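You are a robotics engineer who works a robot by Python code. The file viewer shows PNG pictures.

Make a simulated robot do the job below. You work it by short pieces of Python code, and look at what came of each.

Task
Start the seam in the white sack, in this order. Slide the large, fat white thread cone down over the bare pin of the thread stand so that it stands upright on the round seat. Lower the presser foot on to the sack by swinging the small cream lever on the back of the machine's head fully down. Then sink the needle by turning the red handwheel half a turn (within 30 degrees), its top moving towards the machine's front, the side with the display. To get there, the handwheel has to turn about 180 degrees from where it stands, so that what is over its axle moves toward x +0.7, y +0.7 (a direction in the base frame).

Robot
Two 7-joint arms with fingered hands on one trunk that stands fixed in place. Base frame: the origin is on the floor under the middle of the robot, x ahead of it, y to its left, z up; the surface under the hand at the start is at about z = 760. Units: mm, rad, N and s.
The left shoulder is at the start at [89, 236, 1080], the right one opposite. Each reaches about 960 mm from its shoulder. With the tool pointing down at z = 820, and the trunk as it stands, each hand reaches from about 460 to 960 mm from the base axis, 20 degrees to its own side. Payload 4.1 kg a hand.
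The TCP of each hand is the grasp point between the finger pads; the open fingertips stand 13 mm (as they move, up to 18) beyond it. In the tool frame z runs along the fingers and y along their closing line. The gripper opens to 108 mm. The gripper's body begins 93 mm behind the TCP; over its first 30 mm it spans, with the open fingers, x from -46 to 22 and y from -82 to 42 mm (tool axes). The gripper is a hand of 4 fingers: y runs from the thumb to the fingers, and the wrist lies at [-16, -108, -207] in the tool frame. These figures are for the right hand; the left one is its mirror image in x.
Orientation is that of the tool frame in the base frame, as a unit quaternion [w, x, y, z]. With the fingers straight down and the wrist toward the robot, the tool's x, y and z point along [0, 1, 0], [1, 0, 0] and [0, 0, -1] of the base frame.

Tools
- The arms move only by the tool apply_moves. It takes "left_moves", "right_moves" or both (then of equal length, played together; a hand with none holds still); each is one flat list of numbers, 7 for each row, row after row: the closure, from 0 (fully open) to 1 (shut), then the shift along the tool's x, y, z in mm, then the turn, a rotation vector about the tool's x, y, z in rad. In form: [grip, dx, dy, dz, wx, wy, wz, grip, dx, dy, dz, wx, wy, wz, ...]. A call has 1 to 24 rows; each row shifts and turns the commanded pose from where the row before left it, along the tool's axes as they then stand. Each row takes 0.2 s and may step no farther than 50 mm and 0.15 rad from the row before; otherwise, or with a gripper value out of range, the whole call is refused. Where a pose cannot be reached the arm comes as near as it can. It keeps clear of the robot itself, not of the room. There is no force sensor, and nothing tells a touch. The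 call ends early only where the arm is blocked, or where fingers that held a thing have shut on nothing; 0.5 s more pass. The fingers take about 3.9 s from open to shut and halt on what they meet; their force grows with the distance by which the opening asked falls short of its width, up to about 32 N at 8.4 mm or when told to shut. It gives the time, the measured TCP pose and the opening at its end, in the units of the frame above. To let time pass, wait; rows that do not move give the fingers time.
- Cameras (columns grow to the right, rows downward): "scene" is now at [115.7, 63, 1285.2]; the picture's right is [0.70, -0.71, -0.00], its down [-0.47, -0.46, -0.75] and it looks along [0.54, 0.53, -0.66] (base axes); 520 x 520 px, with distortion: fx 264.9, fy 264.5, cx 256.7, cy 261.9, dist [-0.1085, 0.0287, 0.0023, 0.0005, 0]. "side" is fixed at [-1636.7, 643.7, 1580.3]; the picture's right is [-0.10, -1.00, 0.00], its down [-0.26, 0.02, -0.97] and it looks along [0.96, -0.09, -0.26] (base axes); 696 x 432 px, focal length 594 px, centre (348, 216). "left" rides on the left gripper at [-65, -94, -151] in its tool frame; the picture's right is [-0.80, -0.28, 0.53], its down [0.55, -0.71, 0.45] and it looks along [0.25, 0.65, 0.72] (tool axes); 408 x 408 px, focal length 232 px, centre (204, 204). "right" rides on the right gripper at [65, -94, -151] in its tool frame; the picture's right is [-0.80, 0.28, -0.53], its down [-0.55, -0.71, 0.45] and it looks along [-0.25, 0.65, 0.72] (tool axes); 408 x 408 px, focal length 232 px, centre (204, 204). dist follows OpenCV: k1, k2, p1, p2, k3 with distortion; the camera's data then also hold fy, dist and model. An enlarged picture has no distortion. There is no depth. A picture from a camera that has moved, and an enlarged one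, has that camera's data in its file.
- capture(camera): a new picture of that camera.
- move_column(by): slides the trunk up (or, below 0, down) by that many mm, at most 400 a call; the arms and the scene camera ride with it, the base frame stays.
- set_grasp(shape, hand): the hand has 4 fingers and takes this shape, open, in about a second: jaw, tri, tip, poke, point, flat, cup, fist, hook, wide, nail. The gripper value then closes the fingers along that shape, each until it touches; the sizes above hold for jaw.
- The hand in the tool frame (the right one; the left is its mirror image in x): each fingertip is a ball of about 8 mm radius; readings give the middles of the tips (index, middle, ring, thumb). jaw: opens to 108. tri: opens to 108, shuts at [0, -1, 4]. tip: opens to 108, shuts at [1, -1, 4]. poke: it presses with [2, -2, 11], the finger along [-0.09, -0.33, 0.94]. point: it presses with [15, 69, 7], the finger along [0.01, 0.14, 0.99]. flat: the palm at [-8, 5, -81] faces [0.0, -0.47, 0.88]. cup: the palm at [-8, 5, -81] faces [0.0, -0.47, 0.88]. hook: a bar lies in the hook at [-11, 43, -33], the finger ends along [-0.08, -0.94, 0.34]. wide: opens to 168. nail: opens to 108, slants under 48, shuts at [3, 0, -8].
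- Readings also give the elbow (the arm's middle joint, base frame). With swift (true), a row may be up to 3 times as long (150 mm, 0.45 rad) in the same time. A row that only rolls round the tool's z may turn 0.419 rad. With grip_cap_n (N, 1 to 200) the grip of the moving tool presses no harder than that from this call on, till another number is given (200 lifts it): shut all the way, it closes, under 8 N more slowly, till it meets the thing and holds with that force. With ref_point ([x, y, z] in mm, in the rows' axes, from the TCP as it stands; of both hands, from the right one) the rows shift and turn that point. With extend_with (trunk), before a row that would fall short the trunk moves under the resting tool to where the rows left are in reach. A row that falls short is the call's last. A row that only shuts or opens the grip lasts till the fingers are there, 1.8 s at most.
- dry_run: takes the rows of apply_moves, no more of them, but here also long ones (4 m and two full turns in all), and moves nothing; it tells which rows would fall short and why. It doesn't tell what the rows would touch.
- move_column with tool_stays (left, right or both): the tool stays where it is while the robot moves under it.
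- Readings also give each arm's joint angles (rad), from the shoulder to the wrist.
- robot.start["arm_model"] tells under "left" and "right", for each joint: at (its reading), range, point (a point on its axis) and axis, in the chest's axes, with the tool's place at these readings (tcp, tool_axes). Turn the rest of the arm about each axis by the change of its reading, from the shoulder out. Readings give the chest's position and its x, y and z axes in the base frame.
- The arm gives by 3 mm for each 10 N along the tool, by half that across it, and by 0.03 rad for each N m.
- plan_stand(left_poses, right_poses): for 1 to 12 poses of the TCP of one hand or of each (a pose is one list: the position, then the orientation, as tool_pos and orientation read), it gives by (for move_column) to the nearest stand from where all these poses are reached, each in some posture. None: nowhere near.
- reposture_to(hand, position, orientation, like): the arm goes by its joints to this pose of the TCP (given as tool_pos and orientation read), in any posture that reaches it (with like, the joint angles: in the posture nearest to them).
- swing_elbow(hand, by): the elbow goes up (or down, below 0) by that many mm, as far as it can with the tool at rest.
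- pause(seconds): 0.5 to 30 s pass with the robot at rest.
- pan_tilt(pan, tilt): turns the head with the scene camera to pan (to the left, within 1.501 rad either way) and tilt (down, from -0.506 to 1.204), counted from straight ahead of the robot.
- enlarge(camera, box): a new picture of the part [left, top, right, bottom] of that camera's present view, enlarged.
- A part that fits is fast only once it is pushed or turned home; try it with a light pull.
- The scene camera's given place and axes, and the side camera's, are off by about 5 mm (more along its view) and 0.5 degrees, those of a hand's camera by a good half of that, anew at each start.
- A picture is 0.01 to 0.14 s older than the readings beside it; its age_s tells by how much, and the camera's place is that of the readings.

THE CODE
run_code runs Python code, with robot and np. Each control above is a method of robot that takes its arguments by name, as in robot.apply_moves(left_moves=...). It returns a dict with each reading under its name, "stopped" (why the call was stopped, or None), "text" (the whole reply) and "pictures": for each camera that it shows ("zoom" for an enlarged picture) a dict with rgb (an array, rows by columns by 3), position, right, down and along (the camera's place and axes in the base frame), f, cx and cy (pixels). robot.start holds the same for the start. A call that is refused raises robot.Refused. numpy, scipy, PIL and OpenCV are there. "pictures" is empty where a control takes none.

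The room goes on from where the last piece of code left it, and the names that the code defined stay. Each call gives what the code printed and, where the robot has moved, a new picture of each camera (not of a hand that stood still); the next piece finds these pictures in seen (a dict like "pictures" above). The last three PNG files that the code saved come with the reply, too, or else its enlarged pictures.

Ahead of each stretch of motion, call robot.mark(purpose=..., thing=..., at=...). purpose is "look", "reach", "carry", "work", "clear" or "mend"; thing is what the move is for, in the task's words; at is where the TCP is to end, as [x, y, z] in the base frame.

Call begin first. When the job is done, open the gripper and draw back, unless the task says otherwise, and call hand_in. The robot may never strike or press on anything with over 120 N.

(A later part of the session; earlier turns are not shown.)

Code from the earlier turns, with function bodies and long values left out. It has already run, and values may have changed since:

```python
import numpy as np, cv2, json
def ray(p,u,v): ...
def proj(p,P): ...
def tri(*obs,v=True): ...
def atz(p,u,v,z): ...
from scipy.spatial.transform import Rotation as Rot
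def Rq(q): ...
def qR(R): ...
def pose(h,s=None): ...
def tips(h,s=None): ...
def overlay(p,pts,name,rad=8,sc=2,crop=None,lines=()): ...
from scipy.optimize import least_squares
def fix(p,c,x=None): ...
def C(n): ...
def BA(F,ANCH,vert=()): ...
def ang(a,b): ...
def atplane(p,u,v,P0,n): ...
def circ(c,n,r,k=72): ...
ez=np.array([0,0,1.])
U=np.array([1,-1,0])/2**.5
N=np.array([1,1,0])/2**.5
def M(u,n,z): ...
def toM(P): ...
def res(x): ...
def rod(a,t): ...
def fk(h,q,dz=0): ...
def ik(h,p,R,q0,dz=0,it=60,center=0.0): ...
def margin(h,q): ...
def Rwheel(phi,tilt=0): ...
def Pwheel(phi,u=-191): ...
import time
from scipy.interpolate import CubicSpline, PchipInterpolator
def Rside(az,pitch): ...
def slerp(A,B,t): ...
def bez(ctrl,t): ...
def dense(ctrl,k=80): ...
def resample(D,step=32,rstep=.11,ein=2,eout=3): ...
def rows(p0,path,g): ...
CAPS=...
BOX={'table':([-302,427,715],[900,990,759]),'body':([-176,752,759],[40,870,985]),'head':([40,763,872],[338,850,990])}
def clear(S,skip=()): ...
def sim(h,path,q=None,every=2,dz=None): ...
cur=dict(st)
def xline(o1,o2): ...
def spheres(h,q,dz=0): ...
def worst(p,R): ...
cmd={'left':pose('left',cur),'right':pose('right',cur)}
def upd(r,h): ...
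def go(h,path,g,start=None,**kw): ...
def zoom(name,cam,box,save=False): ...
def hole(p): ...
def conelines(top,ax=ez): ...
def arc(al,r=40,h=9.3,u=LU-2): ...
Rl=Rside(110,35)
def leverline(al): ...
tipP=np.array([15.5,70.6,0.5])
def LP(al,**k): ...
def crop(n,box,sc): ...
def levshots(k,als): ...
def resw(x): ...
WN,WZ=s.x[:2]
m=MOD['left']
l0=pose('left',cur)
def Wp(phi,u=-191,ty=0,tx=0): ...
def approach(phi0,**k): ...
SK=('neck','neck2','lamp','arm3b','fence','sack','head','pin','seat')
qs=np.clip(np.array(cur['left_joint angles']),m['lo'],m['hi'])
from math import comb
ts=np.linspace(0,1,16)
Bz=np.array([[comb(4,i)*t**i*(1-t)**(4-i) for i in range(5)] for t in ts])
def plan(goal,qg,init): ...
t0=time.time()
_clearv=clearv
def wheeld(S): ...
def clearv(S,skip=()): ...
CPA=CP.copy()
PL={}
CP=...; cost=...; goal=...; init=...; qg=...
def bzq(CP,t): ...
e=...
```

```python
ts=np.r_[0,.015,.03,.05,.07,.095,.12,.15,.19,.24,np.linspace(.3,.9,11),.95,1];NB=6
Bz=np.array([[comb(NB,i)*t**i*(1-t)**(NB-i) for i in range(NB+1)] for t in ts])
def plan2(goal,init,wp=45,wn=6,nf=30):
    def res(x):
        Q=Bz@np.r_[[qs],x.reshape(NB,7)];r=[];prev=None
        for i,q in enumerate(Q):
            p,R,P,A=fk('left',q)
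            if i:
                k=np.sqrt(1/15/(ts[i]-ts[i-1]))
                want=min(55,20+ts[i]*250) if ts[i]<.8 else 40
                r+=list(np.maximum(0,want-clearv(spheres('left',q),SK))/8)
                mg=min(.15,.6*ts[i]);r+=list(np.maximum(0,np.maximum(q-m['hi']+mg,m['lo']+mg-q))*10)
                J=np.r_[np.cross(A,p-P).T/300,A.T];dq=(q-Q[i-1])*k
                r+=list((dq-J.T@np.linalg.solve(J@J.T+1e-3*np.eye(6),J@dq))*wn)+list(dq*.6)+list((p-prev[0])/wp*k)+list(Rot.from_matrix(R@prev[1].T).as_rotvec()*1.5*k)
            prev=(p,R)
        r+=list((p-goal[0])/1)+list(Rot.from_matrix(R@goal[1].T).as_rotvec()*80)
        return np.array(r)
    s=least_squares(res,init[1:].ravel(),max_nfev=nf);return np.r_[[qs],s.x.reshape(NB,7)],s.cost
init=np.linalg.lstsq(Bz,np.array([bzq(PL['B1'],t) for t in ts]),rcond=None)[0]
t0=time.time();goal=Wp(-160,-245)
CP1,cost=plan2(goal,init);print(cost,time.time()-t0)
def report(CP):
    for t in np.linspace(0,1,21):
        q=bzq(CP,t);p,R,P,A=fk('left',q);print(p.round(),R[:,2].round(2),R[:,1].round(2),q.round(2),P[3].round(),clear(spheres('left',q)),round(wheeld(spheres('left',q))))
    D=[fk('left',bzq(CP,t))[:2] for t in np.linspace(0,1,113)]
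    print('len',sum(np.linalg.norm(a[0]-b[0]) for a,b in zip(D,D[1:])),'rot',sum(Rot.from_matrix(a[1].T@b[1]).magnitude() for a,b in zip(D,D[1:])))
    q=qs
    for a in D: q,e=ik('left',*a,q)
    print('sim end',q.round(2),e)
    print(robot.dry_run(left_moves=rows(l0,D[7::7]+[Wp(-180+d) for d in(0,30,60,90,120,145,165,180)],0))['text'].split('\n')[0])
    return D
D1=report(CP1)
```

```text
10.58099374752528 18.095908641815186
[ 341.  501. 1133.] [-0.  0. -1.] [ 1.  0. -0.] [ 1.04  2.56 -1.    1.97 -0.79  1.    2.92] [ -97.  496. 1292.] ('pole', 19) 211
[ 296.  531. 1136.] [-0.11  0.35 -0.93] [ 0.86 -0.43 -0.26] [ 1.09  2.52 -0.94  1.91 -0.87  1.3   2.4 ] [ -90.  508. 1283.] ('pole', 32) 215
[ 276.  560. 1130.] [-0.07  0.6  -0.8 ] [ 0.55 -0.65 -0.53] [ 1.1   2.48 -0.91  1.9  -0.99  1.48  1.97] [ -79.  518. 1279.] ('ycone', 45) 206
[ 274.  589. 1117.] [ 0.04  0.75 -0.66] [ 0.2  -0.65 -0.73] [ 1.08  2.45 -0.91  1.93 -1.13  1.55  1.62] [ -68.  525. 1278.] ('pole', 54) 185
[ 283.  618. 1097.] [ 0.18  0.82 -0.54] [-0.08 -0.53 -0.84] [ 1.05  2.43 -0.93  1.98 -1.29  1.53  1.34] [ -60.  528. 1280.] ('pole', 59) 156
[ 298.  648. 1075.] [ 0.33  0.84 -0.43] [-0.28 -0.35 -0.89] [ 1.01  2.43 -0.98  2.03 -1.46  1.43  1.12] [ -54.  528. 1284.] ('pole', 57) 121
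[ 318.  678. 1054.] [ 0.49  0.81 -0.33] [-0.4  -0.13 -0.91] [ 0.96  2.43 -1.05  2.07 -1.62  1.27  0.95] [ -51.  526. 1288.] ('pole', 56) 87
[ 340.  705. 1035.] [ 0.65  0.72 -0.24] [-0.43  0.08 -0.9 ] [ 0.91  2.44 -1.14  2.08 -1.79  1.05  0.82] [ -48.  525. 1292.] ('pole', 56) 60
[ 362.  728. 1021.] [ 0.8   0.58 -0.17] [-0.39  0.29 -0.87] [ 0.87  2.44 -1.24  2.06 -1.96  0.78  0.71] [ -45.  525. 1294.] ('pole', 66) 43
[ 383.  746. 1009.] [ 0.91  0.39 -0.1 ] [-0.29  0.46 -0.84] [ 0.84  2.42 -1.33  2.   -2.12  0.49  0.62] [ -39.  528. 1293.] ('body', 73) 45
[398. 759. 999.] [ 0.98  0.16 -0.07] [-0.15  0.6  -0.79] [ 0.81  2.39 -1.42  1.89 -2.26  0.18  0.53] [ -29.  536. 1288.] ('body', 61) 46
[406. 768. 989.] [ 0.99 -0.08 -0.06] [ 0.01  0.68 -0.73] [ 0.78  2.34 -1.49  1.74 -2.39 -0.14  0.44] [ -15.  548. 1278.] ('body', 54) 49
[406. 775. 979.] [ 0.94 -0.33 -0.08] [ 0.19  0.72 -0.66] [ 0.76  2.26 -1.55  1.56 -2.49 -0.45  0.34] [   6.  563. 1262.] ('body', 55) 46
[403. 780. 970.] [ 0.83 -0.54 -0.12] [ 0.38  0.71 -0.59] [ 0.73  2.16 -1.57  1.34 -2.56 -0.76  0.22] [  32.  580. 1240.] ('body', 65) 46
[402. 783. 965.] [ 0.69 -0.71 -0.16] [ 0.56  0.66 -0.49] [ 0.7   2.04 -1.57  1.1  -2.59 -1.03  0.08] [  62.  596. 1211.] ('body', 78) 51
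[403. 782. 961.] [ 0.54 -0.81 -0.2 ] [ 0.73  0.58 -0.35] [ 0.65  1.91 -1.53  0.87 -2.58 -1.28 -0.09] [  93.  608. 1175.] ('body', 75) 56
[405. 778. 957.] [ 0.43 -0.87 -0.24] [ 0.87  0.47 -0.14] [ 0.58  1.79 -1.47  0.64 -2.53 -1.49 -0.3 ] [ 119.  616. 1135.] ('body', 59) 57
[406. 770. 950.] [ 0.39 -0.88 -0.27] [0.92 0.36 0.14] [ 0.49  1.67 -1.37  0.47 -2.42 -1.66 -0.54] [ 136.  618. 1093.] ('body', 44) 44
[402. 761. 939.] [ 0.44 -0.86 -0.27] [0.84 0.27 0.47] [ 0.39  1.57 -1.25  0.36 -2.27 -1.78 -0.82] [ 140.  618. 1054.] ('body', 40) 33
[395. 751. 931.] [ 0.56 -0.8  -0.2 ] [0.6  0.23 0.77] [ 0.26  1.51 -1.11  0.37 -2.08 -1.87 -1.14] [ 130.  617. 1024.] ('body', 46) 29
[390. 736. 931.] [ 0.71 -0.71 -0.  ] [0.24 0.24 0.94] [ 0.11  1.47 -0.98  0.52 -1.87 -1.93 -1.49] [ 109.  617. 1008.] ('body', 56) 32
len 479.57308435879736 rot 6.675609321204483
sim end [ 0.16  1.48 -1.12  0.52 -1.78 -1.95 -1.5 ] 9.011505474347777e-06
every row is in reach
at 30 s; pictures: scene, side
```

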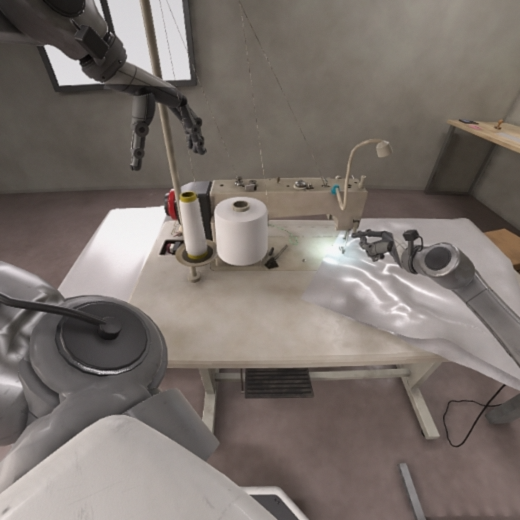

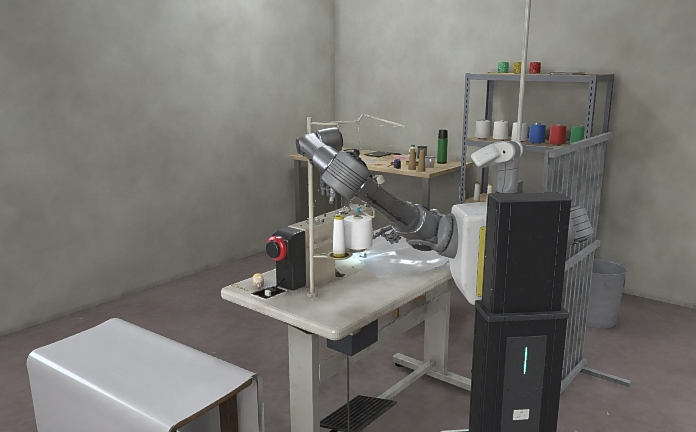

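```python
def turn_sim(q0,phi0,dz,cen=0,ty=0,pr=True):
    q,e=ik('left',*Wp(phi0,ty=ty),q0,dz);o=[]
    for d in range(0,195,5):
        q,e=ik('left',*Wp(phi0+d,ty=ty),q,dz,center=cen);c=clear(spheres('left',q,dz)[:-24]);o.append((d,e,c,q))
        if pr and d%20==0: print('  ',phi0+d,q.round(2),'e%.3f'%e,fk('left',q,dz)[2][3].round(),c)
    return o
for dz,phi0 in((0,-178),(50,-168),(90,-160)):
    for cen in(0,.03):
        print(dz,cen);turn_sim([0.05,1.0,0.85,0.75,2.72,-1.75,-1.3],phi0,dz,cen)
```

```text
0 0
   -178 [ 0.07  0.97  0.87  0.78  2.76 -1.74 -1.31] e0.000 [110. 569. 874.] ('table', 48)
   -158 [-0.12  0.94  0.81  1.03  2.84 -1.4  -1.06] e0.000 [ 53. 562. 859.] ('table', 40)
   -138 [-0.28  0.94  0.79  1.24  2.86 -1.1  -0.77] e0.000 [  3. 560. 866.] ('table', 66)
   -118 [-0.44  1.    0.75  1.4   2.86 -0.85 -0.45] e0.000 [-38. 568. 898.] ('table', 94)
   -98 [-0.62  1.13  0.72  1.5   2.86 -0.67 -0.1 ] e0.000 [-65. 584. 956.] ('table', 117)
   -78 [-0.8   1.28  0.72  1.54  2.86 -0.59  0.28] e0.000 [ -68.  599. 1026.] ('body', 138)
   -58 [-0.97  1.44  0.75  1.52  2.86 -0.63  0.65] e0.000 [ -51.  607. 1089.] ('body', 137)
   -38 [-1.1   1.58  0.79  1.44  2.86 -0.78  0.98] e0.000 [ -20.  610. 1132.] ('body', 136)
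   -18 [-1.08  1.69  0.73  1.3   2.86 -1.02  1.28] e0.000 [  18.  612. 1150.] ('body', 136)
   2 [-0.69  1.76  0.34  1.13  2.86 -1.31  1.56] e0.000 [  58.  616. 1143.] ('body', 137)
0 0.03
   -178 [ 0.08  0.95  0.91  0.79  2.71 -1.74 -1.28] e0.000 [113. 566. 870.] ('table', 44)
   -158 [-0.03  0.84  0.99  1.09  2.61 -1.44 -0.92] e0.000 [ 75. 542. 831.] ('table', 6)
   -138 [-0.14  0.78  1.    1.32  2.48 -1.17 -0.53] e0.000 [ 39. 527. 815.] ('table', -1)
   -118 [-0.26  0.79  0.96  1.5   2.35 -0.95 -0.11] e0.000 [ -0. 529. 824.] ('table', 34)
   -98 [-0.4   0.88  0.89  1.62  2.23 -0.79  0.34] e0.000 [-39. 545. 860.] ('table', 88)
   -78 [-0.53  1.01  0.84  1.68  2.15 -0.74  0.78] e0.000 [-62. 567. 913.] ('body', 138)
   -58 [-0.61  1.13  0.82  1.66  2.11 -0.82  1.17] e0.000 [-62. 586. 960.] ('body', 137)
   -38 [-0.61  1.23  0.81  1.59  2.12 -1.    1.47] e0.000 [-45. 600. 991.] ('body', 136)
   -18 [-0.54  1.33  0.75  1.45  2.18 -1.24  1.71] e0.000 [ -14.  612. 1013.] ('body', 136)
   2 [-0.39  1.42  0.62  1.26  2.27 -1.49  1.91] e0.000 [  27.  620. 1030.] ('body', 137)
50 0
   -168 [ 0.04  0.93  0.83  0.74  2.74 -1.7  -1.25] e0.000 [103. 560. 908.] ('table', 61)
   -148 [-0.15  0.9   0.76  1.02  2.83 -1.35 -0.99] e0.000 [ 44. 553. 897.] ('table', 68)
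   -128 [-0.31  0.92  0.72  1.22  2.85 -1.05 -0.69] e0.000 [ -6. 554. 910.] ('table', 83)
   -108 [-0.46  1.    0.67  1.38  2.85 -0.81 -0.36] e0.000 [-43. 567. 948.] ('table', 106)
   -88 [-0.62  1.14  0.62  1.47  2.85 -0.65  0.01] e0.000 [ -61.  586. 1008.] ('table', 130)
   -68 [-0.76  1.31  0.59  1.49  2.85 -0.61  0.39] e0.000 [ -55.  603. 1075.] ('body', 137)
   -48 [-0.87  1.47  0.57  1.45  2.85 -0.68  0.75] e0.000 [ -30.  612. 1131.] ('body', 136)
   -28 [-0.88  1.6   0.5   1.36  2.85 -0.87  1.07] e0.000 [   5.  617. 1163.] ('body', 136)
   -8 [-0.65  1.7   0.25  1.21  2.86 -1.13  1.36] e0.000 [  45.  619. 1172.] ('body', 137)
   12 [-0.23  1.64 -0.03  1.04  2.71 -1.45  1.7 ] e0.000 [  76.  623. 1140.] ('body', 137)
50 0.03
   -168 [ 0.05  0.91  0.87  0.76  2.7  -1.7  -1.22] e0.000 [106. 557. 904.] ('table', 61)
   -148 [-0.07  0.8   0.94  1.07  2.6  -1.38 -0.85] e0.000 [ 62. 532. 869.] ('table', 43)
   -128 [-0.18  0.75  0.94  1.31  2.46 -1.12 -0.45] e0.000 [ 24. 520. 859.] ('table', 44)
   -108 [-0.3   0.79  0.89  1.48  2.33 -0.91 -0.02] e0.000 [-14. 525. 874.] ('table', 78)
   -88 [-0.43  0.89  0.81  1.59  2.22 -0.78  0.43] e0.000 [-46. 546. 915.] ('table', 130)
   -68 [-0.54  1.03  0.75  1.62  2.15 -0.75  0.86] e0.000 [-60. 570. 967.] ('body', 137)
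   -48 [-0.58  1.15  0.72  1.59  2.13 -0.86  1.23] e0.000 [ -52.  589. 1009.] ('body', 136)
   -28 [-0.55  1.25  0.68  1.5   2.15 -1.07  1.51] e0.000 [ -28.  603. 1036.] ('body', 136)
   -8 [-0.44  1.33  0.59  1.34  2.21 -1.32  1.74] e0.000 [   8.  614. 1053.] ('body', 137)
   12 [-0.23  1.39  0.42  1.13  2.28 -1.59  1.94] e0.000 [  54.  619. 1062.] ('body', 137)
90 0
   -160 [ 0.03  0.9   0.8   0.69  2.73 -1.68 -1.2 ] e0.000 [102. 554. 939.] ('table', 63)
   -140 [-0.16  0.88  0.72  0.99  2.82 -1.32 -0.93] e0.000 [ 39. 547. 929.] ('table', 72)
   -120 [-0.32  0.92  0.65  1.19  2.85 -1.02 -0.63] e0.000 [ -9. 553. 949.] ('table', 91)
   -100 [-0.47  1.01  0.59  1.34  2.85 -0.79 -0.29] e0.000 [-42. 568. 990.] ('table', 115)
   -80 [-0.6   1.17  0.52  1.42  2.85 -0.65  0.08] e0.000 [ -53.  590. 1051.] ('body', 138)
   -60 [-0.7   1.34  0.46  1.44  2.85 -0.64  0.46] e0.000 [ -40.  607. 1114.] ('body', 137)
   -40 [-0.74  1.5   0.38  1.38  2.85 -0.74  0.82] e0.000 [ -10.  617. 1161.] ('body', 136)
   -20 [-0.63  1.62  0.21  1.27  2.86 -0.95  1.13] e0.000 [  29.  621. 1186.] ('body', 136)
   0 [-0.33  1.62 -0.03  1.12  2.76 -1.23  1.46] e0.000 [  62.  623. 1174.] ('body', 137)
   20 [-0.01  1.54 -0.18  0.92  2.62 -1.57  1.78] e0.000 [  99.  622. 1139.] ('body', 137)
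90 0.03
   -160 [ 0.04  0.89  0.84  0.7   2.68 -1.68 -1.18] e0.000 [104. 551. 935.] ('table', 63)
   -140 [-0.1   0.78  0.9   1.04  2.58 -1.35 -0.8 ] e0.000 [ 55. 526. 902.] ('table', 73)
   -120 [-0.21  0.74  0.89  1.28  2.45 -1.09 -0.39] e0.000 [ 16. 516. 896.] ('table', 81)
   -100 [-0.32  0.79  0.82  1.45  2.32 -0.89  0.05] e0.000 [-21. 525. 916.] ('table', 115)
   -80 [-0.44  0.91  0.73  1.54  2.21 -0.77  0.51] e0.000 [-47. 548. 959.] ('body', 138)
   -60 [-0.52  1.04  0.67  1.57  2.15 -0.78  0.93] e0.000 [ -53.  573. 1008.] ('body', 137)
   -40 [-0.54  1.16  0.62  1.52  2.14 -0.92  1.27] e0.000 [ -40.  592. 1045.] ('body', 136)
   -20 [-0.47  1.25  0.56  1.41  2.17 -1.14  1.54] e0.000 [ -11.  605. 1068.] ('body', 136)
   0 [-0.32  1.32  0.45  1.23  2.22 -1.4   1.76] e0.000 [  30.  614. 1079.] ('body', 137)
   20 [-0.08  1.35  0.28  0.99  2.25 -1.69  1.97] e0.000 [  83.  616. 1081.] ('body', 137)
at 30 s; pictures: none, as the robot has not moved
```

```python
from scipy.optimize import minimize
def extreme(sign,q0,phi0,ty,dz,tx=0):
    def con(x):
        p,R=Wp(np.degrees(x[7]),ty=ty,tx=tx);pp,RR,_,_=fk('left',x[:7],dz);return np.r_[(p-pp)/300,Rot.from_matrix(R@RR.T).as_rotvec()]
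    s=minimize(lambda x:-sign*x[7],np.r_[q0,np.radians(phi0)],method='SLSQP',bounds=list(zip(m['lo']+.03,m['hi']-.03))+[(-5.5,2)],constraints={'type':'eq','fun':con},options=dict(maxiter=80))
    return np.degrees(s.x[7]),s.x[:7],np.linalg.norm(con(s.x))
for dz in(0,-120):
  for ty,tx in((-25,0),(-12,0),(0,0),(12,0),(25,0),(0,4),(0,-4)):
    a=extreme(-1,[-0.24,1.24,-0.15,1.07,0.63,1.5,1.33],-160,ty,dz,tx);b=extreme(1,[0.2,2.06,-1.38,1.71,1.24,0.98,2.49],-60,ty,dz,tx)
    print(dz,ty,tx,round(a[0]),round(b[0]),'range',round(b[0]-a[0]),a[1].round(2),b[1].round(2),round(a[2],3),round(b[2],3),clear(spheres('left',a[1],dz)[:-24]))
```

```text
0 -25 0 -151 -28 range 123 [ 0.29  1.1  -0.57  0.43  0.71  1.98  1.9 ] [-0.41  2.21 -0.92  1.9   1.56  1.03  2.97] 0.0 0.0 ('table', -16)
0 -12 0 -170 -32 range 138 [ 0.23  1.14 -0.44  0.47  0.55  1.98  1.52] [-0.98  2.38 -0.67  1.72  1.57  1.36  2.97] 0.0 0.0 ('table', 6)
0 0 0 -190 -34 range 157 [ 0.16  1.14 -0.29  0.54  0.41  1.98  1.11] [-1.12  2.43 -0.66  1.57  1.47  1.46  2.97] 0.0 0.0 ('table', 16)
0 12 0 -208 -35 range 173 [ 0.11  1.11 -0.16  0.6   0.33  1.98  0.75] [-1.12  2.4  -0.64  1.42  1.28  1.44  2.97] 0.0 0.0 ('table', 11)
0 25 0 -222 -37 range 185 [ 0.1   1.04 -0.03  0.64  0.28  1.98  0.46] [-1.12  2.38 -0.6   1.27  1.08  1.43  2.97] 0.0 0.0 ('table', -19)
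0 0 4 -193 -35 range 159 [ 0.15  1.18 -0.33  0.55  0.39  1.98  1.04] [-1.12  2.35 -0.58  1.51  1.4   1.45  2.97] 0.0 0.0 ('table', 30)
0 0 -4 -188 -33 range 156 [ 0.18  1.1  -0.24  0.53  0.42  1.98  1.17] [-1.12  2.5  -0.72  1.62  1.53  1.46  2.97] 0.0 0.0 ('table', 2)
-120 -25 0 -168 -38 range 130 [ 0.35  1.23 -0.29  0.5   0.48  1.98  1.85] [-0.11  2.39 -1.16  1.96  1.57  1.08  2.97] 0.0 0.0 ('table', -15)
-120 -12 0 -188 -41 range 146 [ 0.28  1.27 -0.21  0.56  0.38  1.98  1.45] [-0.62  2.5  -0.99  1.79  1.57  1.42  2.97] 0.0 0.0 ('table', 8)
-120 0 0 -208 -42 range 165 [ 0.2   1.28 -0.1   0.62  0.29  1.98  1.04] [-0.79  2.54 -0.98  1.64  1.48  1.54  2.97] 0.0 0.0 ('table', 10)
-120 12 0 -225 -43 range 182 [0.15 1.24 0.   0.68 0.24 1.98 0.69] [-0.84  2.54 -0.99  1.49  1.35  1.58  2.97] 0.0 0.0 ('table', -1)
-120 25 0 -237 -42 range 195 [0.15 1.17 0.1  0.72 0.21 1.98 0.42] [-0.91  2.54 -0.97  1.31  1.21  1.62  2.97] 0.0 0.0 ('table', -25)
-120 0 4 -211 -43 range 169 [ 0.17  1.32 -0.13  0.64  0.28  1.98  0.96] [-0.93  2.54 -0.94  1.59  1.54  1.67  2.97] 0.0 0.0 ('table', 25)
-120 0 -4 -205 -42 range 163 [ 0.22  1.23 -0.06  0.61  0.3   1.98  1.11] [-0.65  2.54 -1.03  1.7   1.43  1.4   2.97] 0.0 0.0 ('table', -3)
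at 30 s; pictures: none, as the robot has not moved
```

```python
goal=Wp(-165,-245)
qg,e=ik('left',*goal,[0.05,1.0,0.85,0.75,2.72,-1.75,-1.3]);print(qg,e)
W=np.array([qs,[1.1,2.42,-1.18,1.5,-0.62,1.6,2.36],[0.5,2.3,-0.9,1.5,0.3,0.9,1.7],[-0.2,2.0,-0.2,1.6,1.8,0.35,0.3],[-0.5,1.7,0.4,1.55,2.6,-0.3,-0.6],[-0.35,1.3,0.7,1.25,2.7,-1.0,-0.9],qg])
Wi=PchipInterpolator(np.linspace(0,1,7),W)
init=np.linalg.lstsq(Bz,Wi(ts),rcond=None)[0]
t0=time.time()
CP2,cost=plan2(goal,init,wp=70,wn=6,nf=40);print(cost,time.time()-t0)
D2=report(CP2)
```

```text
[-0.039  1.02   0.887  0.731  2.804 -1.685 -1.12 ] 7.016661823637256e-05
12.07689858617484 26.258849620819092
[ 341.  501. 1133.] [-0.  0. -1.] [ 1.  0. -0.] [ 1.04  2.56 -1.    1.97 -0.79  1.    2.92] [ -97.  496. 1292.] ('pole', 19) 211
[ 267.  538. 1165.] [-0.25 -0.06 -0.97] [ 0.95 -0.2  -0.24] [ 1.03  2.54 -1.02  1.72 -0.65  1.46  2.61] [ -89.  502. 1291.] ('pole', 31) 227
[ 253.  593. 1181.] [-0.32 -0.21 -0.92] [ 0.94 -0.19 -0.29] [ 0.99  2.45 -1.06  1.44 -0.6   1.67  2.54] [ -58.  524. 1286.] ('pole', 49) 217
[ 279.  646. 1167.] [-0.3  -0.37 -0.88] [ 0.95 -0.08 -0.29] [ 0.93  2.32 -1.12  1.2  -0.55  1.7   2.57] [ -17.  551. 1272.] ('pole', 54) 178
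[ 331.  684. 1135.] [-0.2  -0.49 -0.85] [ 0.97  0.03 -0.24] [ 0.86  2.18 -1.17  1.04 -0.44  1.63  2.61] [  27.  574. 1250.] ('pole', 83) 128
[ 398.  705. 1102.] [-0.05 -0.58 -0.81] [ 0.99  0.09 -0.12] [ 0.78  2.06 -1.2   0.96 -0.25  1.49  2.58] [  64.  591. 1223.] ('body', 83) 97
[ 469.  713. 1081.] [ 0.16 -0.64 -0.75] [0.99 0.15 0.08] [ 0.7   1.95 -1.2   0.95  0.    1.3   2.48] [  91.  602. 1195.] ('body', 75) 89
[ 534.  725. 1077.] [ 0.39 -0.65 -0.65] [0.92 0.25 0.31] [ 0.63  1.88 -1.17  1.    0.31  1.09  2.29] [ 109.  609. 1171.] ('body', 57) 76
[ 583.  752. 1081.] [ 0.63 -0.58 -0.52] [0.77 0.4  0.49] [ 0.56  1.82 -1.1   1.07  0.64  0.86  2.02] [ 118.  612. 1153.] ('body', 56) 103
[ 614.  792. 1079.] [ 0.79 -0.42 -0.44] [0.61 0.54 0.58] [ 0.5   1.79 -0.99  1.15  0.96  0.62  1.7 ] [ 123.  614. 1142.] ('body', 82) 68
[ 627.  829. 1064.] [ 0.85 -0.24 -0.46] [0.5  0.63 0.6 ] [ 0.44  1.77 -0.85  1.21  1.26  0.37  1.34] [ 125.  615. 1136.] ('body', 56) 50
[ 629.  850. 1045.] [ 0.82 -0.12 -0.57] [0.49 0.66 0.57] [ 0.39  1.75 -0.68  1.24  1.52  0.12  0.98] [ 125.  615. 1133.] ('body', 57) 60
[ 623.  854. 1031.] [ 0.73 -0.09 -0.68] [0.56 0.65 0.51] [ 0.34  1.73 -0.49  1.22  1.73 -0.14  0.62] [ 125.  616. 1129.] ('body', 86) 94
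[ 610.  849. 1025.] [ 0.63 -0.13 -0.76] [0.66 0.6  0.45] [ 0.28  1.7  -0.28  1.16  1.9  -0.4   0.3 ] [ 126.  617. 1120.] ('body', 96) 133
[ 588.  839. 1021.] [ 0.57 -0.22 -0.79] [0.76 0.51 0.4 ] [ 0.23  1.65 -0.06  1.06  2.05 -0.65  0.  ] [ 125.  619. 1105.] ('body', 80) 112
[ 559.  828. 1011.] [ 0.55 -0.35 -0.76] [0.82 0.4  0.41] [ 0.17  1.57  0.16  0.95  2.17 -0.89 -0.25] [ 123.  620. 1080.] ('body', 62) 86
[525. 814. 994.] [ 0.57 -0.49 -0.65] [0.82 0.31 0.48] [ 0.12  1.47  0.38  0.83  2.3  -1.11 -0.47] [ 117.  621. 1045.] ('body', 52) 57
[488. 798. 975.] [ 0.62 -0.62 -0.48] [0.74 0.26 0.62] [ 0.06  1.35  0.58  0.74  2.44 -1.3  -0.66] [ 108.  616. 1002.] ('body', 55) 36
[447. 782. 958.] [ 0.68 -0.68 -0.27] [0.57 0.25 0.78] [ 0.01  1.22  0.75  0.7   2.58 -1.46 -0.83] [ 96. 606. 956.] ('body', 48) 28
[410. 764. 945.] [ 0.71 -0.7  -0.08] [0.35 0.25 0.9 ] [-0.02  1.09  0.88  0.7   2.69 -1.58 -0.97] [ 85. 591. 912.] ('body', 59) 31
[389. 736. 930.] [ 0.71 -0.71 -0.  ] [0.18 0.18 0.97] [-0.02  0.99  0.96  0.76  2.72 -1.69 -1.08] [ 83. 574. 879.] ('body', 56) 32
len 986.9321905511651 rot 4.321887777593419
sim end [ 0.16  1.5  -1.25  0.92  1.29  1.99  1.14] 1.3242449384592277e-06
left hand would fall short: row 23, 24 (row 23: joint 1, 7 at its end (1 is at the shoulder); short by 4.0 mm and 0.279 rad; another posture of the arm reaches the last pose; with extend_with the robot looks for a place from which the rows are in reach)
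at 30 s; pictures: scene, side
```

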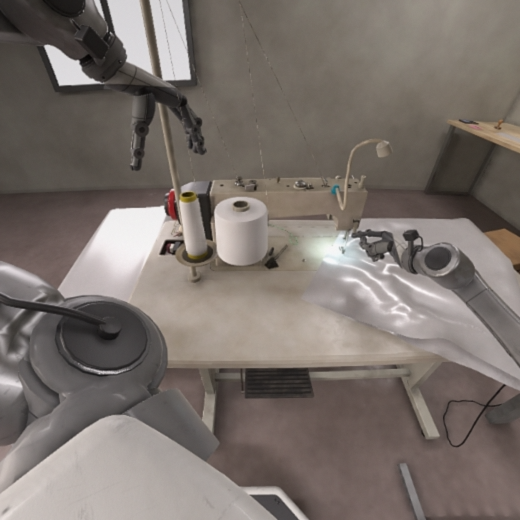

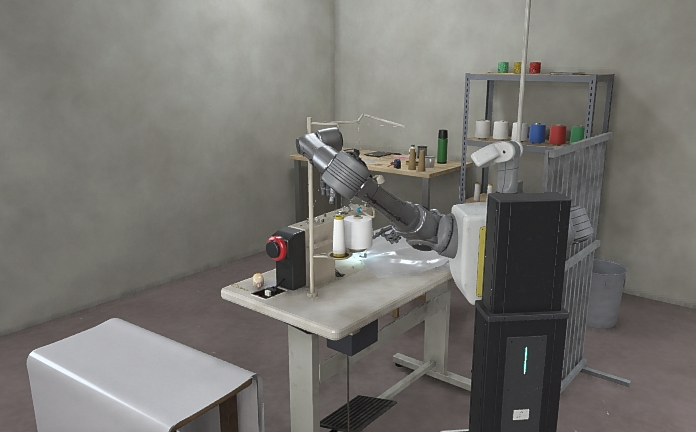

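```python
PH0=-170
goal=Wp(PH0+5,-240)
init=np.linalg.lstsq(Bz,np.array([bzq(CPA,t) for t in ts]),rcond=None)[0]
CP3,cost=plan2(goal,init,wp=55,wn=5,nf=40);print(cost)
D3=report(CP3)
D3[0]=l0;dp=l0[0]-fk('left',qs)[0]
D3=[(p+dp*(1-i/112),R) for i,(p,R) in enumerate(D3)];D3[0]=l0;D3[-1]=goal
pathL=resample(D3,step=30,rstep=.12,ein=2,eout=1);print(len(pathL))
q=sim('left',pathL,every=2)
for f in(PH0,-150,-120,-90,-70,-62):
    for g in np.linspace(f-20,f,5) if f!=PH0 else [f]: q,e=ik('left',*Wp(g),q)
    print(f,q.round(2),round(e,3),clear(spheres('left',q)[:-24]))
print(robot.dry_run(left_moves=rows(l0,pathL[1::2]+[Wp(f) for f in(PH0,-140,-110,-80,-70,-62,-100,-140,-100,-65)],0))['text'].split('\n')[0])
```

```text
4.453277680813464
[ 341.  501. 1133.] [-0.  0. -1.] [ 1.  0. -0.] [ 1.04  2.56 -1.    1.97 -0.79  1.    2.92] [ -97.  496. 1292.] ('pole', 19) 211
[ 294.  517. 1142.] [-0.08  0.01 -1.  ] [ 0.96 -0.27 -0.08] [ 1.18  2.55 -1.1   1.87 -0.69  1.26  2.58] [-106.  510. 1266.] ('pole', 34) 223
[ 265.  540. 1146.] [-0.12  0.   -0.99] [ 0.88 -0.46 -0.11] [ 1.24  2.52 -1.17  1.76 -0.64  1.45  2.33] [-103.  520. 1252.] ('pole', 46) 228
[ 249.  566. 1147.] [-0.16 -0.02 -0.99] [ 0.82 -0.57 -0.12] [ 1.26  2.48 -1.22  1.64 -0.62  1.59  2.17] [ -91.  531. 1247.] ('pole', 53) 225
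[ 244.  594. 1144.] [-0.19 -0.04 -0.98] [ 0.78 -0.62 -0.13] [ 1.24  2.42 -1.26  1.52 -0.61  1.69  2.07] [ -73.  542. 1247.] ('pole', 56) 213
[ 249.  619. 1137.] [-0.23 -0.08 -0.97] [ 0.76 -0.63 -0.13] [ 1.2   2.36 -1.28  1.39 -0.59  1.75  2.01] [ -49.  554. 1246.] ('pole', 57) 194
[ 262.  643. 1128.] [-0.27 -0.13 -0.96] [ 0.77 -0.63 -0.13] [ 1.15  2.28 -1.3   1.27 -0.58  1.8   1.98] [ -21.  566. 1244.] ('pole', 58) 171
[ 279.  663. 1117.] [-0.29 -0.18 -0.94] [ 0.78 -0.61 -0.12] [ 1.1   2.2  -1.31  1.14 -0.54  1.82  1.97] [   9.  577. 1237.] ('pole', 56) 145
[ 299.  679. 1103.] [-0.29 -0.25 -0.93] [ 0.81 -0.58 -0.1 ] [ 1.04  2.12 -1.32  1.02 -0.49  1.84  1.96] [  37.  587. 1228.] ('pole', 54) 121
[ 320.  693. 1090.] [-0.27 -0.31 -0.91] [ 0.83 -0.56 -0.06] [ 0.98  2.04 -1.33  0.91 -0.42  1.85  1.95] [  63.  595. 1215.] ('pole', 59) 99
[ 340.  704. 1077.] [-0.23 -0.37 -0.9 ] [ 0.85 -0.52 -0.  ] [ 0.92  1.97 -1.33  0.81 -0.33  1.86  1.93] [  85.  601. 1200.] ('pole', 70) 82
[ 357.  715. 1066.] [-0.17 -0.43 -0.89] [ 0.87 -0.49  0.07] [ 0.85  1.91 -1.33  0.72 -0.22  1.86  1.9 ] [ 103.  606. 1184.] ('body', 64) 73
[ 371.  724. 1057.] [-0.09 -0.48 -0.87] [ 0.87 -0.46  0.16] [ 0.77  1.86 -1.32  0.64 -0.09  1.86  1.87] [ 115.  609. 1168.] ('body', 59) 69
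[ 382.  732. 1049.] [-0.   -0.53 -0.85] [ 0.86 -0.43  0.27] [ 0.68  1.81 -1.3   0.59  0.05  1.86  1.82] [ 123.  612. 1151.] ('body', 58) 71
[ 390.  739. 1041.] [ 0.1  -0.57 -0.81] [ 0.83 -0.4   0.38] [ 0.58  1.77 -1.28  0.56  0.21  1.86  1.75] [ 126.  615. 1135.] ('body', 58) 73
[ 396.  744. 1031.] [ 0.2  -0.61 -0.76] [ 0.78 -0.37  0.5 ] [ 0.48  1.74 -1.24  0.55  0.37  1.86  1.68] [ 126.  617. 1117.] ('body', 56) 74
[ 399.  746. 1017.] [ 0.31 -0.66 -0.69] [ 0.71 -0.32  0.63] [ 0.36  1.7  -1.19  0.58  0.53  1.86  1.59] [ 122.  620. 1098.] ('body', 53) 67
[400. 747. 998.] [ 0.42 -0.7  -0.57] [ 0.62 -0.24  0.75] [ 0.25  1.65 -1.13  0.63  0.69  1.86  1.5 ] [ 116.  621. 1077.] ('body', 46) 58
[399. 745. 975.] [ 0.53 -0.74 -0.42] [ 0.51 -0.13  0.85] [ 0.14  1.59 -1.05  0.71  0.84  1.86  1.4 ] [ 107.  622. 1053.] ('body', 40) 47
[396. 740. 950.] [ 0.63 -0.74 -0.23] [0.36 0.02 0.93] [ 0.05  1.52 -0.96  0.81  0.97  1.86  1.29] [  96.  621. 1026.] ('body', 41) 34
[393. 732. 930.] [ 0.71 -0.71 -0.  ] [0.18 0.18 0.97] [-0.02  1.45 -0.87  0.92  1.1   1.88  1.18] [ 86. 617. 997.] ('body', 51) 28
len 502.162646589038 rot 2.63154328523719
sim end [ 0.19  1.51 -1.3   0.95  1.3   2.    1.12] 1.022035954173035e-06
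left hand would fall short: row 23, 24 (row 23: joint 1, 7 at its end (1 is at the shoulder); short by 3.0 mm and 0.279 rad; another posture of the arm reaches the last pose; with extend_with the robot looks for a place from which the rows are in reach)
27
0 [ 338.  504. 1135.] [ 1.05  2.56 -1.01  1.96 -0.77  1.03  2.87] e0.000 elb [ -96.  499. 1291.] ('pole', 19)
2 [ 307.  514. 1141.] [ 1.14  2.55 -1.08  1.89 -0.7   1.2   2.64] e0.000 elb [-102.  507. 1274.] ('pole', 27)
4 [ 272.  536. 1146.] [ 1.23  2.52 -1.16  1.78 -0.65  1.41  2.37] e0.000 elb [-102.  519. 1257.] ('pole', 41)
6 [ 248.  583. 1146.] [ 1.25  2.44 -1.24  1.57 -0.61  1.65  2.11] e0.000 elb [ -79.  538. 1248.] ('pole', 52)
8 [ 260.  636. 1132.] [ 1.17  2.3  -1.29  1.3  -0.59  1.78  1.99] e0.000 elb [ -28.  563. 1245.] ('pole', 56)
10 [ 295.  675. 1108.] [ 1.1   2.13 -1.33  1.05 -0.53  1.84  1.97] e0.000 elb [  30.  586. 1229.] ('pole', 52)
12 [ 337.  702. 1080.] [ 1.05  1.98 -1.42  0.82 -0.38  1.86  1.94] e0.000 elb [  82.  601. 1202.] ('pole', 68)
14 [ 375.  726. 1056.] [ 0.95  1.85 -1.55  0.64 -0.03  1.86  1.84] e0.000 elb [ 119.  609. 1170.] ('body', 59)
16 [ 392.  740. 1040.] [ 0.79  1.79 -1.6   0.59  0.33  1.86  1.7 ] e0.000 elb [ 129.  613. 1144.] ('body', 58)
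18 [ 399.  746. 1021.] [ 0.62  1.74 -1.59  0.62  0.63  1.87  1.55] e0.000 elb [ 129.  617. 1119.] ('body', 54)
20 [401. 747. 995.] [ 0.46  1.68 -1.54  0.68  0.88  1.9   1.41] e0.000 elb [ 126.  620. 1092.] ('body', 45)
22 [399. 744. 967.] [ 0.33  1.62 -1.47  0.77  1.07  1.93  1.29] e0.000 elb [ 121.  621. 1065.] ('body', 39)
24 [395. 738. 943.] [ 0.24  1.55 -1.37  0.87  1.21  1.97  1.19] e0.000 elb [ 116.  620. 1038.] ('body', 43)
26 [393. 732. 930.] [ 0.17  1.51 -1.27  0.94  1.29  1.99  1.12] e0.000 elb [ 111.  619. 1019.] ('body', 51)
-170 [ 0.23  1.53 -1.26  1.06  1.21  1.94  0.95] 0.0 ('table', 22)
-150 [ 0.18  1.65 -1.29  1.3   1.33  1.78  1.13] 0.0 ('table', 28)
-120 [ 0.16  1.82 -1.33  1.57  1.46  1.52  1.45] 0.0 ('table', 60)
-90 [ 0.16  1.97 -1.35  1.71  1.47  1.23  1.87] 0.0 ('table', 108)
-70 [ 0.14  2.04 -1.33  1.73  1.35  1.06  2.25] 0.0 ('body', 137)
-62 [ 0.13  2.06 -1.32  1.72  1.27  1.01  2.43] 0.0 ('body', 137)
every row is in reach
at 30 s; pictures: scene, side
```

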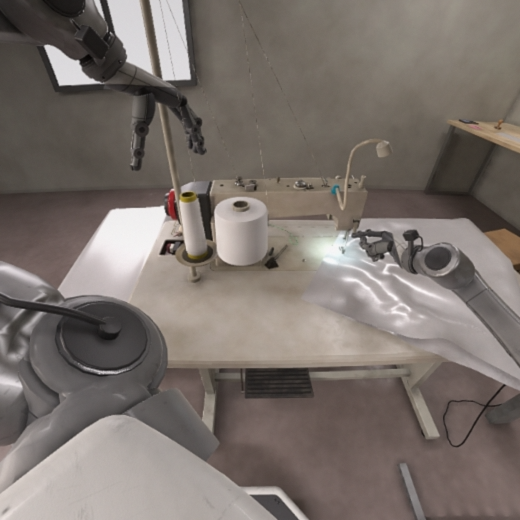

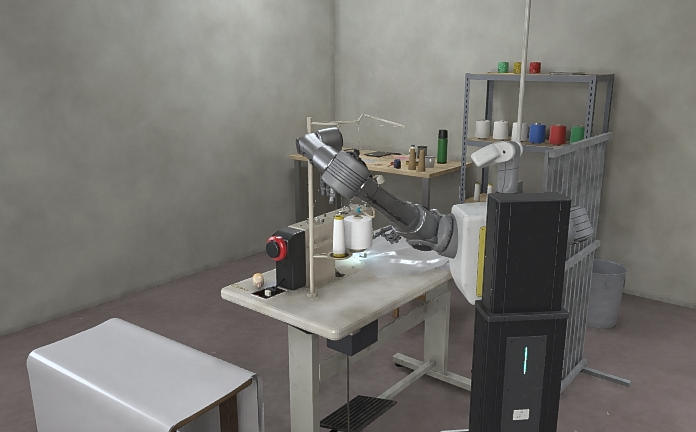

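```python
a0=cmd['right'];Pr=M(285,650,892)-Rl@tipP
path=resample(dense([a0,(a0[0]-N*50+ez*5,Rl),(Pr,Rl)]),step=22,ein=2,eout=2)
sim('right',path,every=3);print([worst(*a) for a in path])
robot.mark(purpose='clear',thing='small cream presser foot lever',at=Pr.tolist())
r=go('right',path,0)
levshots(24,[70])
```

```text
0 [689. 266. 850.] [ 1.2   0.18 -1.    0.89 -1.46  0.55 -2.66] e0.000 elb [ 447. -203.  945.] ('head', 20)
3 [649. 240. 861.] [ 1.2   0.34 -1.09  1.16 -1.59  0.5  -2.37] e0.000 elb [ 452. -258.  957.] ('sack', 48)
6 [604. 226. 877.] [ 1.24  0.45 -1.16  1.39 -1.77  0.48 -2.05] e0.000 elb [ 457. -293.  984.] ('fence', 24)
7 [598. 225. 880.] [ 1.25  0.46 -1.16  1.42 -1.8   0.49 -2.  ] e0.000 elb [ 457. -296.  988.] ('fence', 22)
[133, 123, 109, 98, 89, 82, 78, 77]
stopped None t 31.7 right [597.9 222.7 880.5] err [-0.1 -2.5  0.9] [-0. -0. -0.] open 103.9 
 tips [[15.2, 67.6, -0.4], [-11.2, -8.6, -60.7], [-26.5, -9.8, -67.9], [11.1, 33.7, -30.0]] 
 q [1.227, 0.457, -1.126, 1.442, -1.836, 0.517, -1.995] elbow [454.1, -300.8, 981.0] chest [3.1, 2.0, 1069.0]
[286.272 645.058 893.209]
at 32 s; pictures: scene, right, side, o1.png, o2.png, o3.png
```

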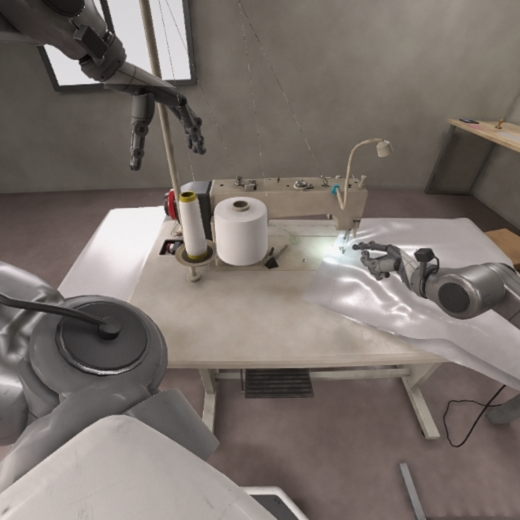

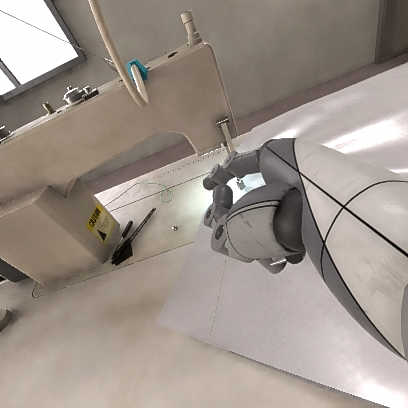

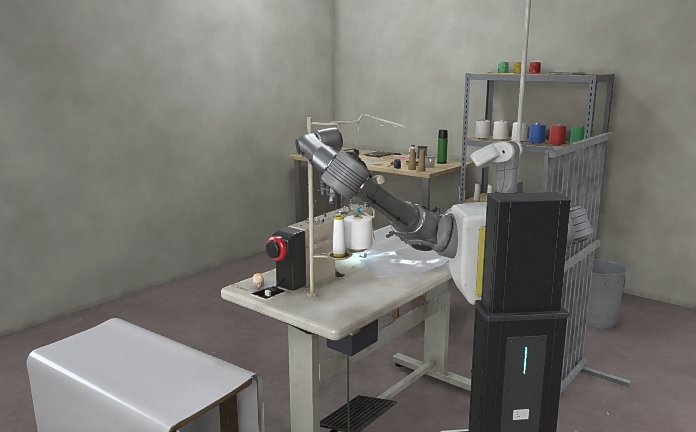

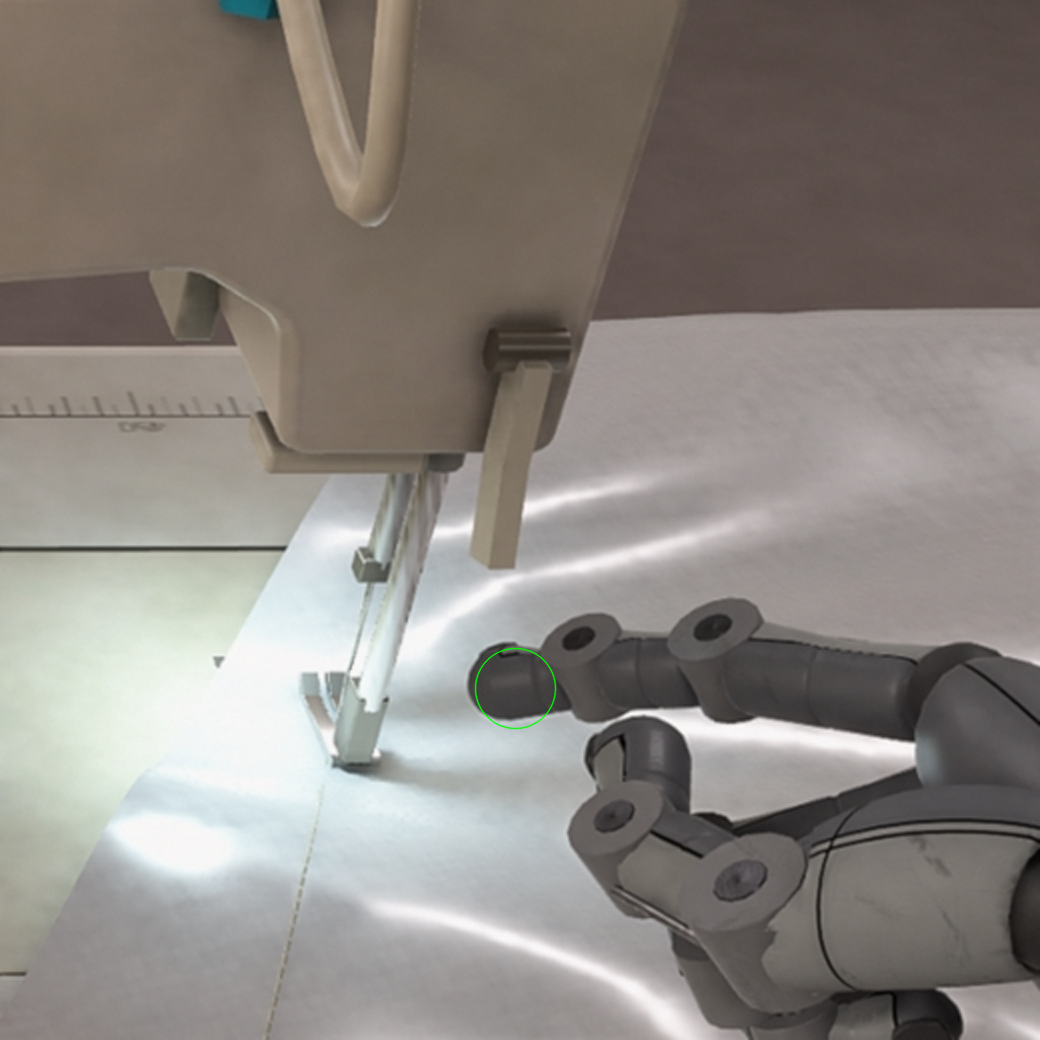

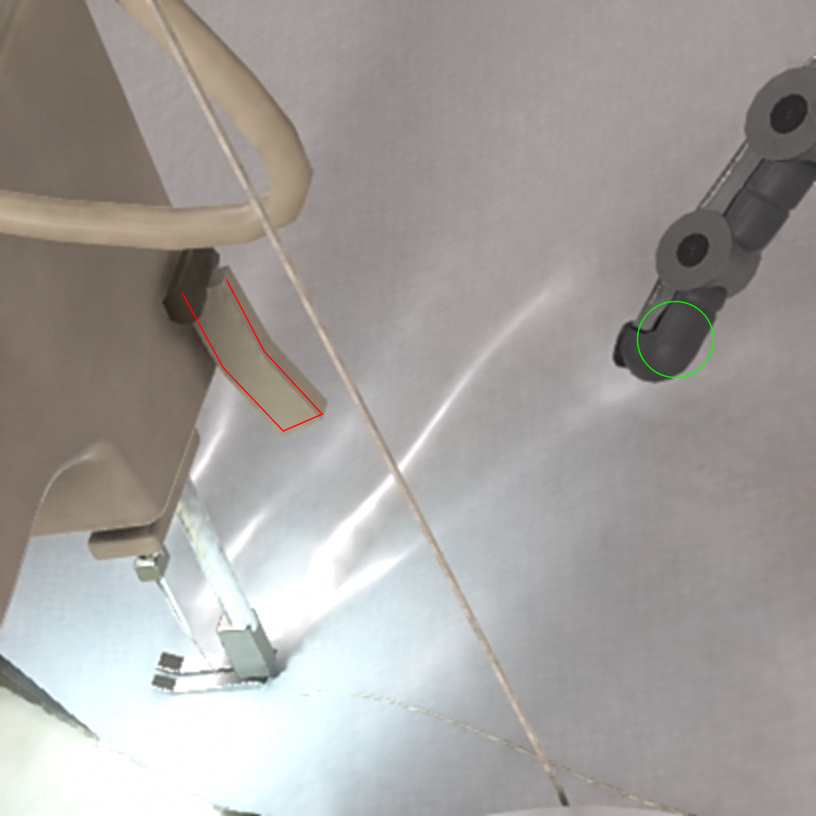

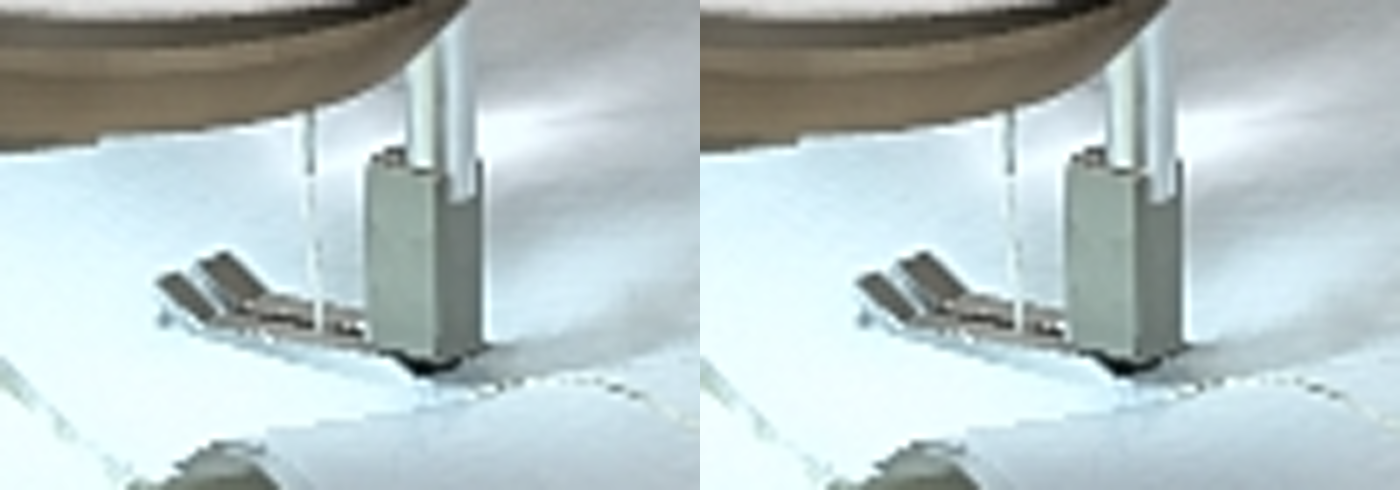

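```python
TY=-4;PH0=-155
l0=pose('left',cur);cmd['left']=l0
goal=Wp(PH0,-240,ty=TY)
CP4,cost=plan2(goal,CP3,wp=55,wn=5,nf=15)
D=[fk('left',bzq(CP4,t))[:2] for t in np.linspace(0,1,113)];dp=l0[0]-D[0][0]
D=[(p+dp*(1-i/112),R) for i,(p,R) in enumerate(D)];D[0]=l0;D[-1]=goal
for rs in(.12,.125,.13,.135,.14,.145):
    pathL=resample(D,step=36,rstep=rs,ein=2,eout=1)
    if len(pathL)<=24:break
q=qs;cl=[]
for a in pathL:
    q,e=ik('left',*a,q);S=spheres('left',q);cl.append((clear(S),round(wheeld(S))))
print(len(pathL),cl,q)
t=robot.dry_run(left_moves=rows(l0,pathL,0))['text'].split('\n')[0];print(t)
t2=robot.dry_run(left_moves=rows(l0,pathL[1::2]+[Wp(f,ty=TY) for f in(PH0,-130,-100,-70,-50,-90,-125,-90,-45)],0))['text'].split('\n')[0];print(t2)
if t.startswith('every') and t2.startswith('every') and min(c[0][1] for c in cl[3:])>28 and min(c[0][1] for c in cl)>=18:
    robot.mark(purpose='reach',thing='red handwheel',at=Wp(PH0,ty=TY)[0].tolist())
    r=go('left',pathL,0)
```

```text
24 [(('pole', 19), 211), (('pole', 21), 214), (('pole', 27), 218), (('pole', 33), 221), (('pole', 41), 222), (('pole', 50), 217), (('pole', 54), 202), (('pole', 53), 174), (('pole', 58), 143), (('pole', 54), 113), (('pole', 61), 87), (('body', 60), 68), (('body', 55), 63), (('body', 55), 65), (('body', 56), 69), (('body', 56), 71), (('body', 54), 71), (('body', 50), 64), (('body', 46), 57), (('body', 42), 49), (('body', 40), 41), (('body', 42), 32), (('body', 47), 28), (('body', 50), 28)] [ 0.293  1.538 -1.496  0.994  1.398  2.007  1.267]
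every row is in reach
every row is in reach
stopped None t 37.1 left [392.2 735.7 931.2] err [-0.9  2.4 -0.2] [-0.1  0.   0.2] open 107.5 
 tips [[-8.9, 61.1, 4.1], [10.1, 62.0, 4.2], [28.7, 62.0, 0.0], [7.3, -60.9, 2.0]] 
 q [0.218, 1.548, -1.384, 1.012, 1.358, 1.984, 1.262] elbow [115.5, 618.1, 1033.4] chest [3.3, 3.3, 1068.8]
at 37 s; pictures: scene, left, side
```

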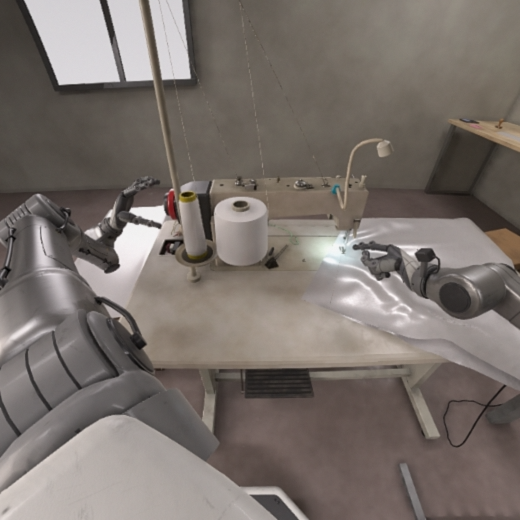

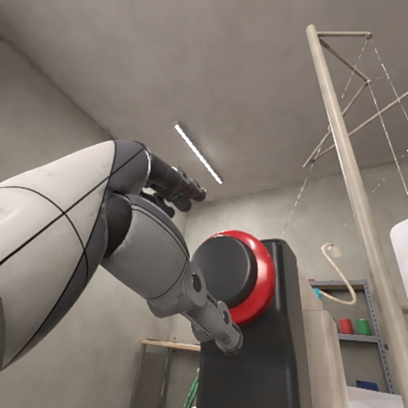

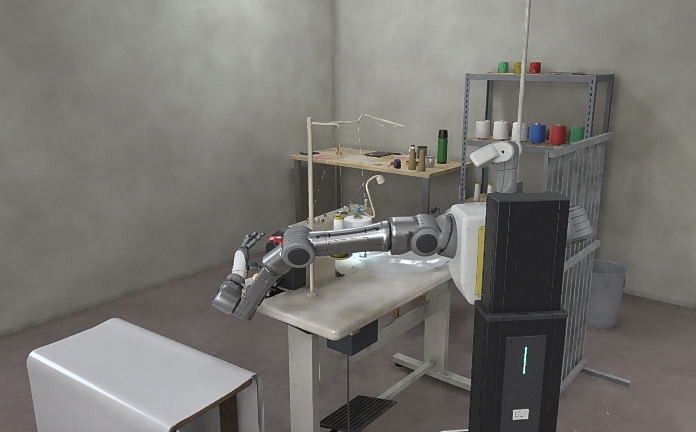

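```python
LW=[circ(M(-211,WN,WZ),U,31.6),circ(M(-195,WN,WZ),U,44.4),circ(M(-179.9,WN,WZ),U,44.4)]
zoom('l30','left',[170,210,310,350]);zoom('s30','scene',[110,160,205,255]);zoom('d30','side',[200,220,320,330])
T=tips('left',cur);print(toM(T))
overlay(C('l30'),T,'o1',lines=LW);overlay(C('s30'),T,'o2',lines=LW);overlay(C('d30'),T,'o3',lines=LW)
q=np.array(cur['left_joint angles'])
for f in(PH0,-140,-120):
    q,e=ik('left',*Wp(f,ty=TY),q);S=spheres('left',q)[:-24];print(q.round(2),clear(S),toM(fk('left',q)[2][5]))
```

```text
[[-239.501  815.154  990.426]
 [-238.12   832.7    983.21 ]
 [-241.055  849.763  975.219]
 [-240.304  778.207  873.016]]
[ 0.28  1.58 -1.38  1.16  1.31  1.89  1.15] ('table', 21) [-396.816  778.46   820.382]
[ 0.26  1.67 -1.4   1.33  1.38  1.76  1.29] ('table', 28) [-396.849  751.476  830.532]
[ 0.25  1.78 -1.43  1.52  1.46  1.58  1.5 ] ('table', 48) [-396.874  721.17   854.246]
at 37 s; pictures: o1.png, o2.png, o3.png
```

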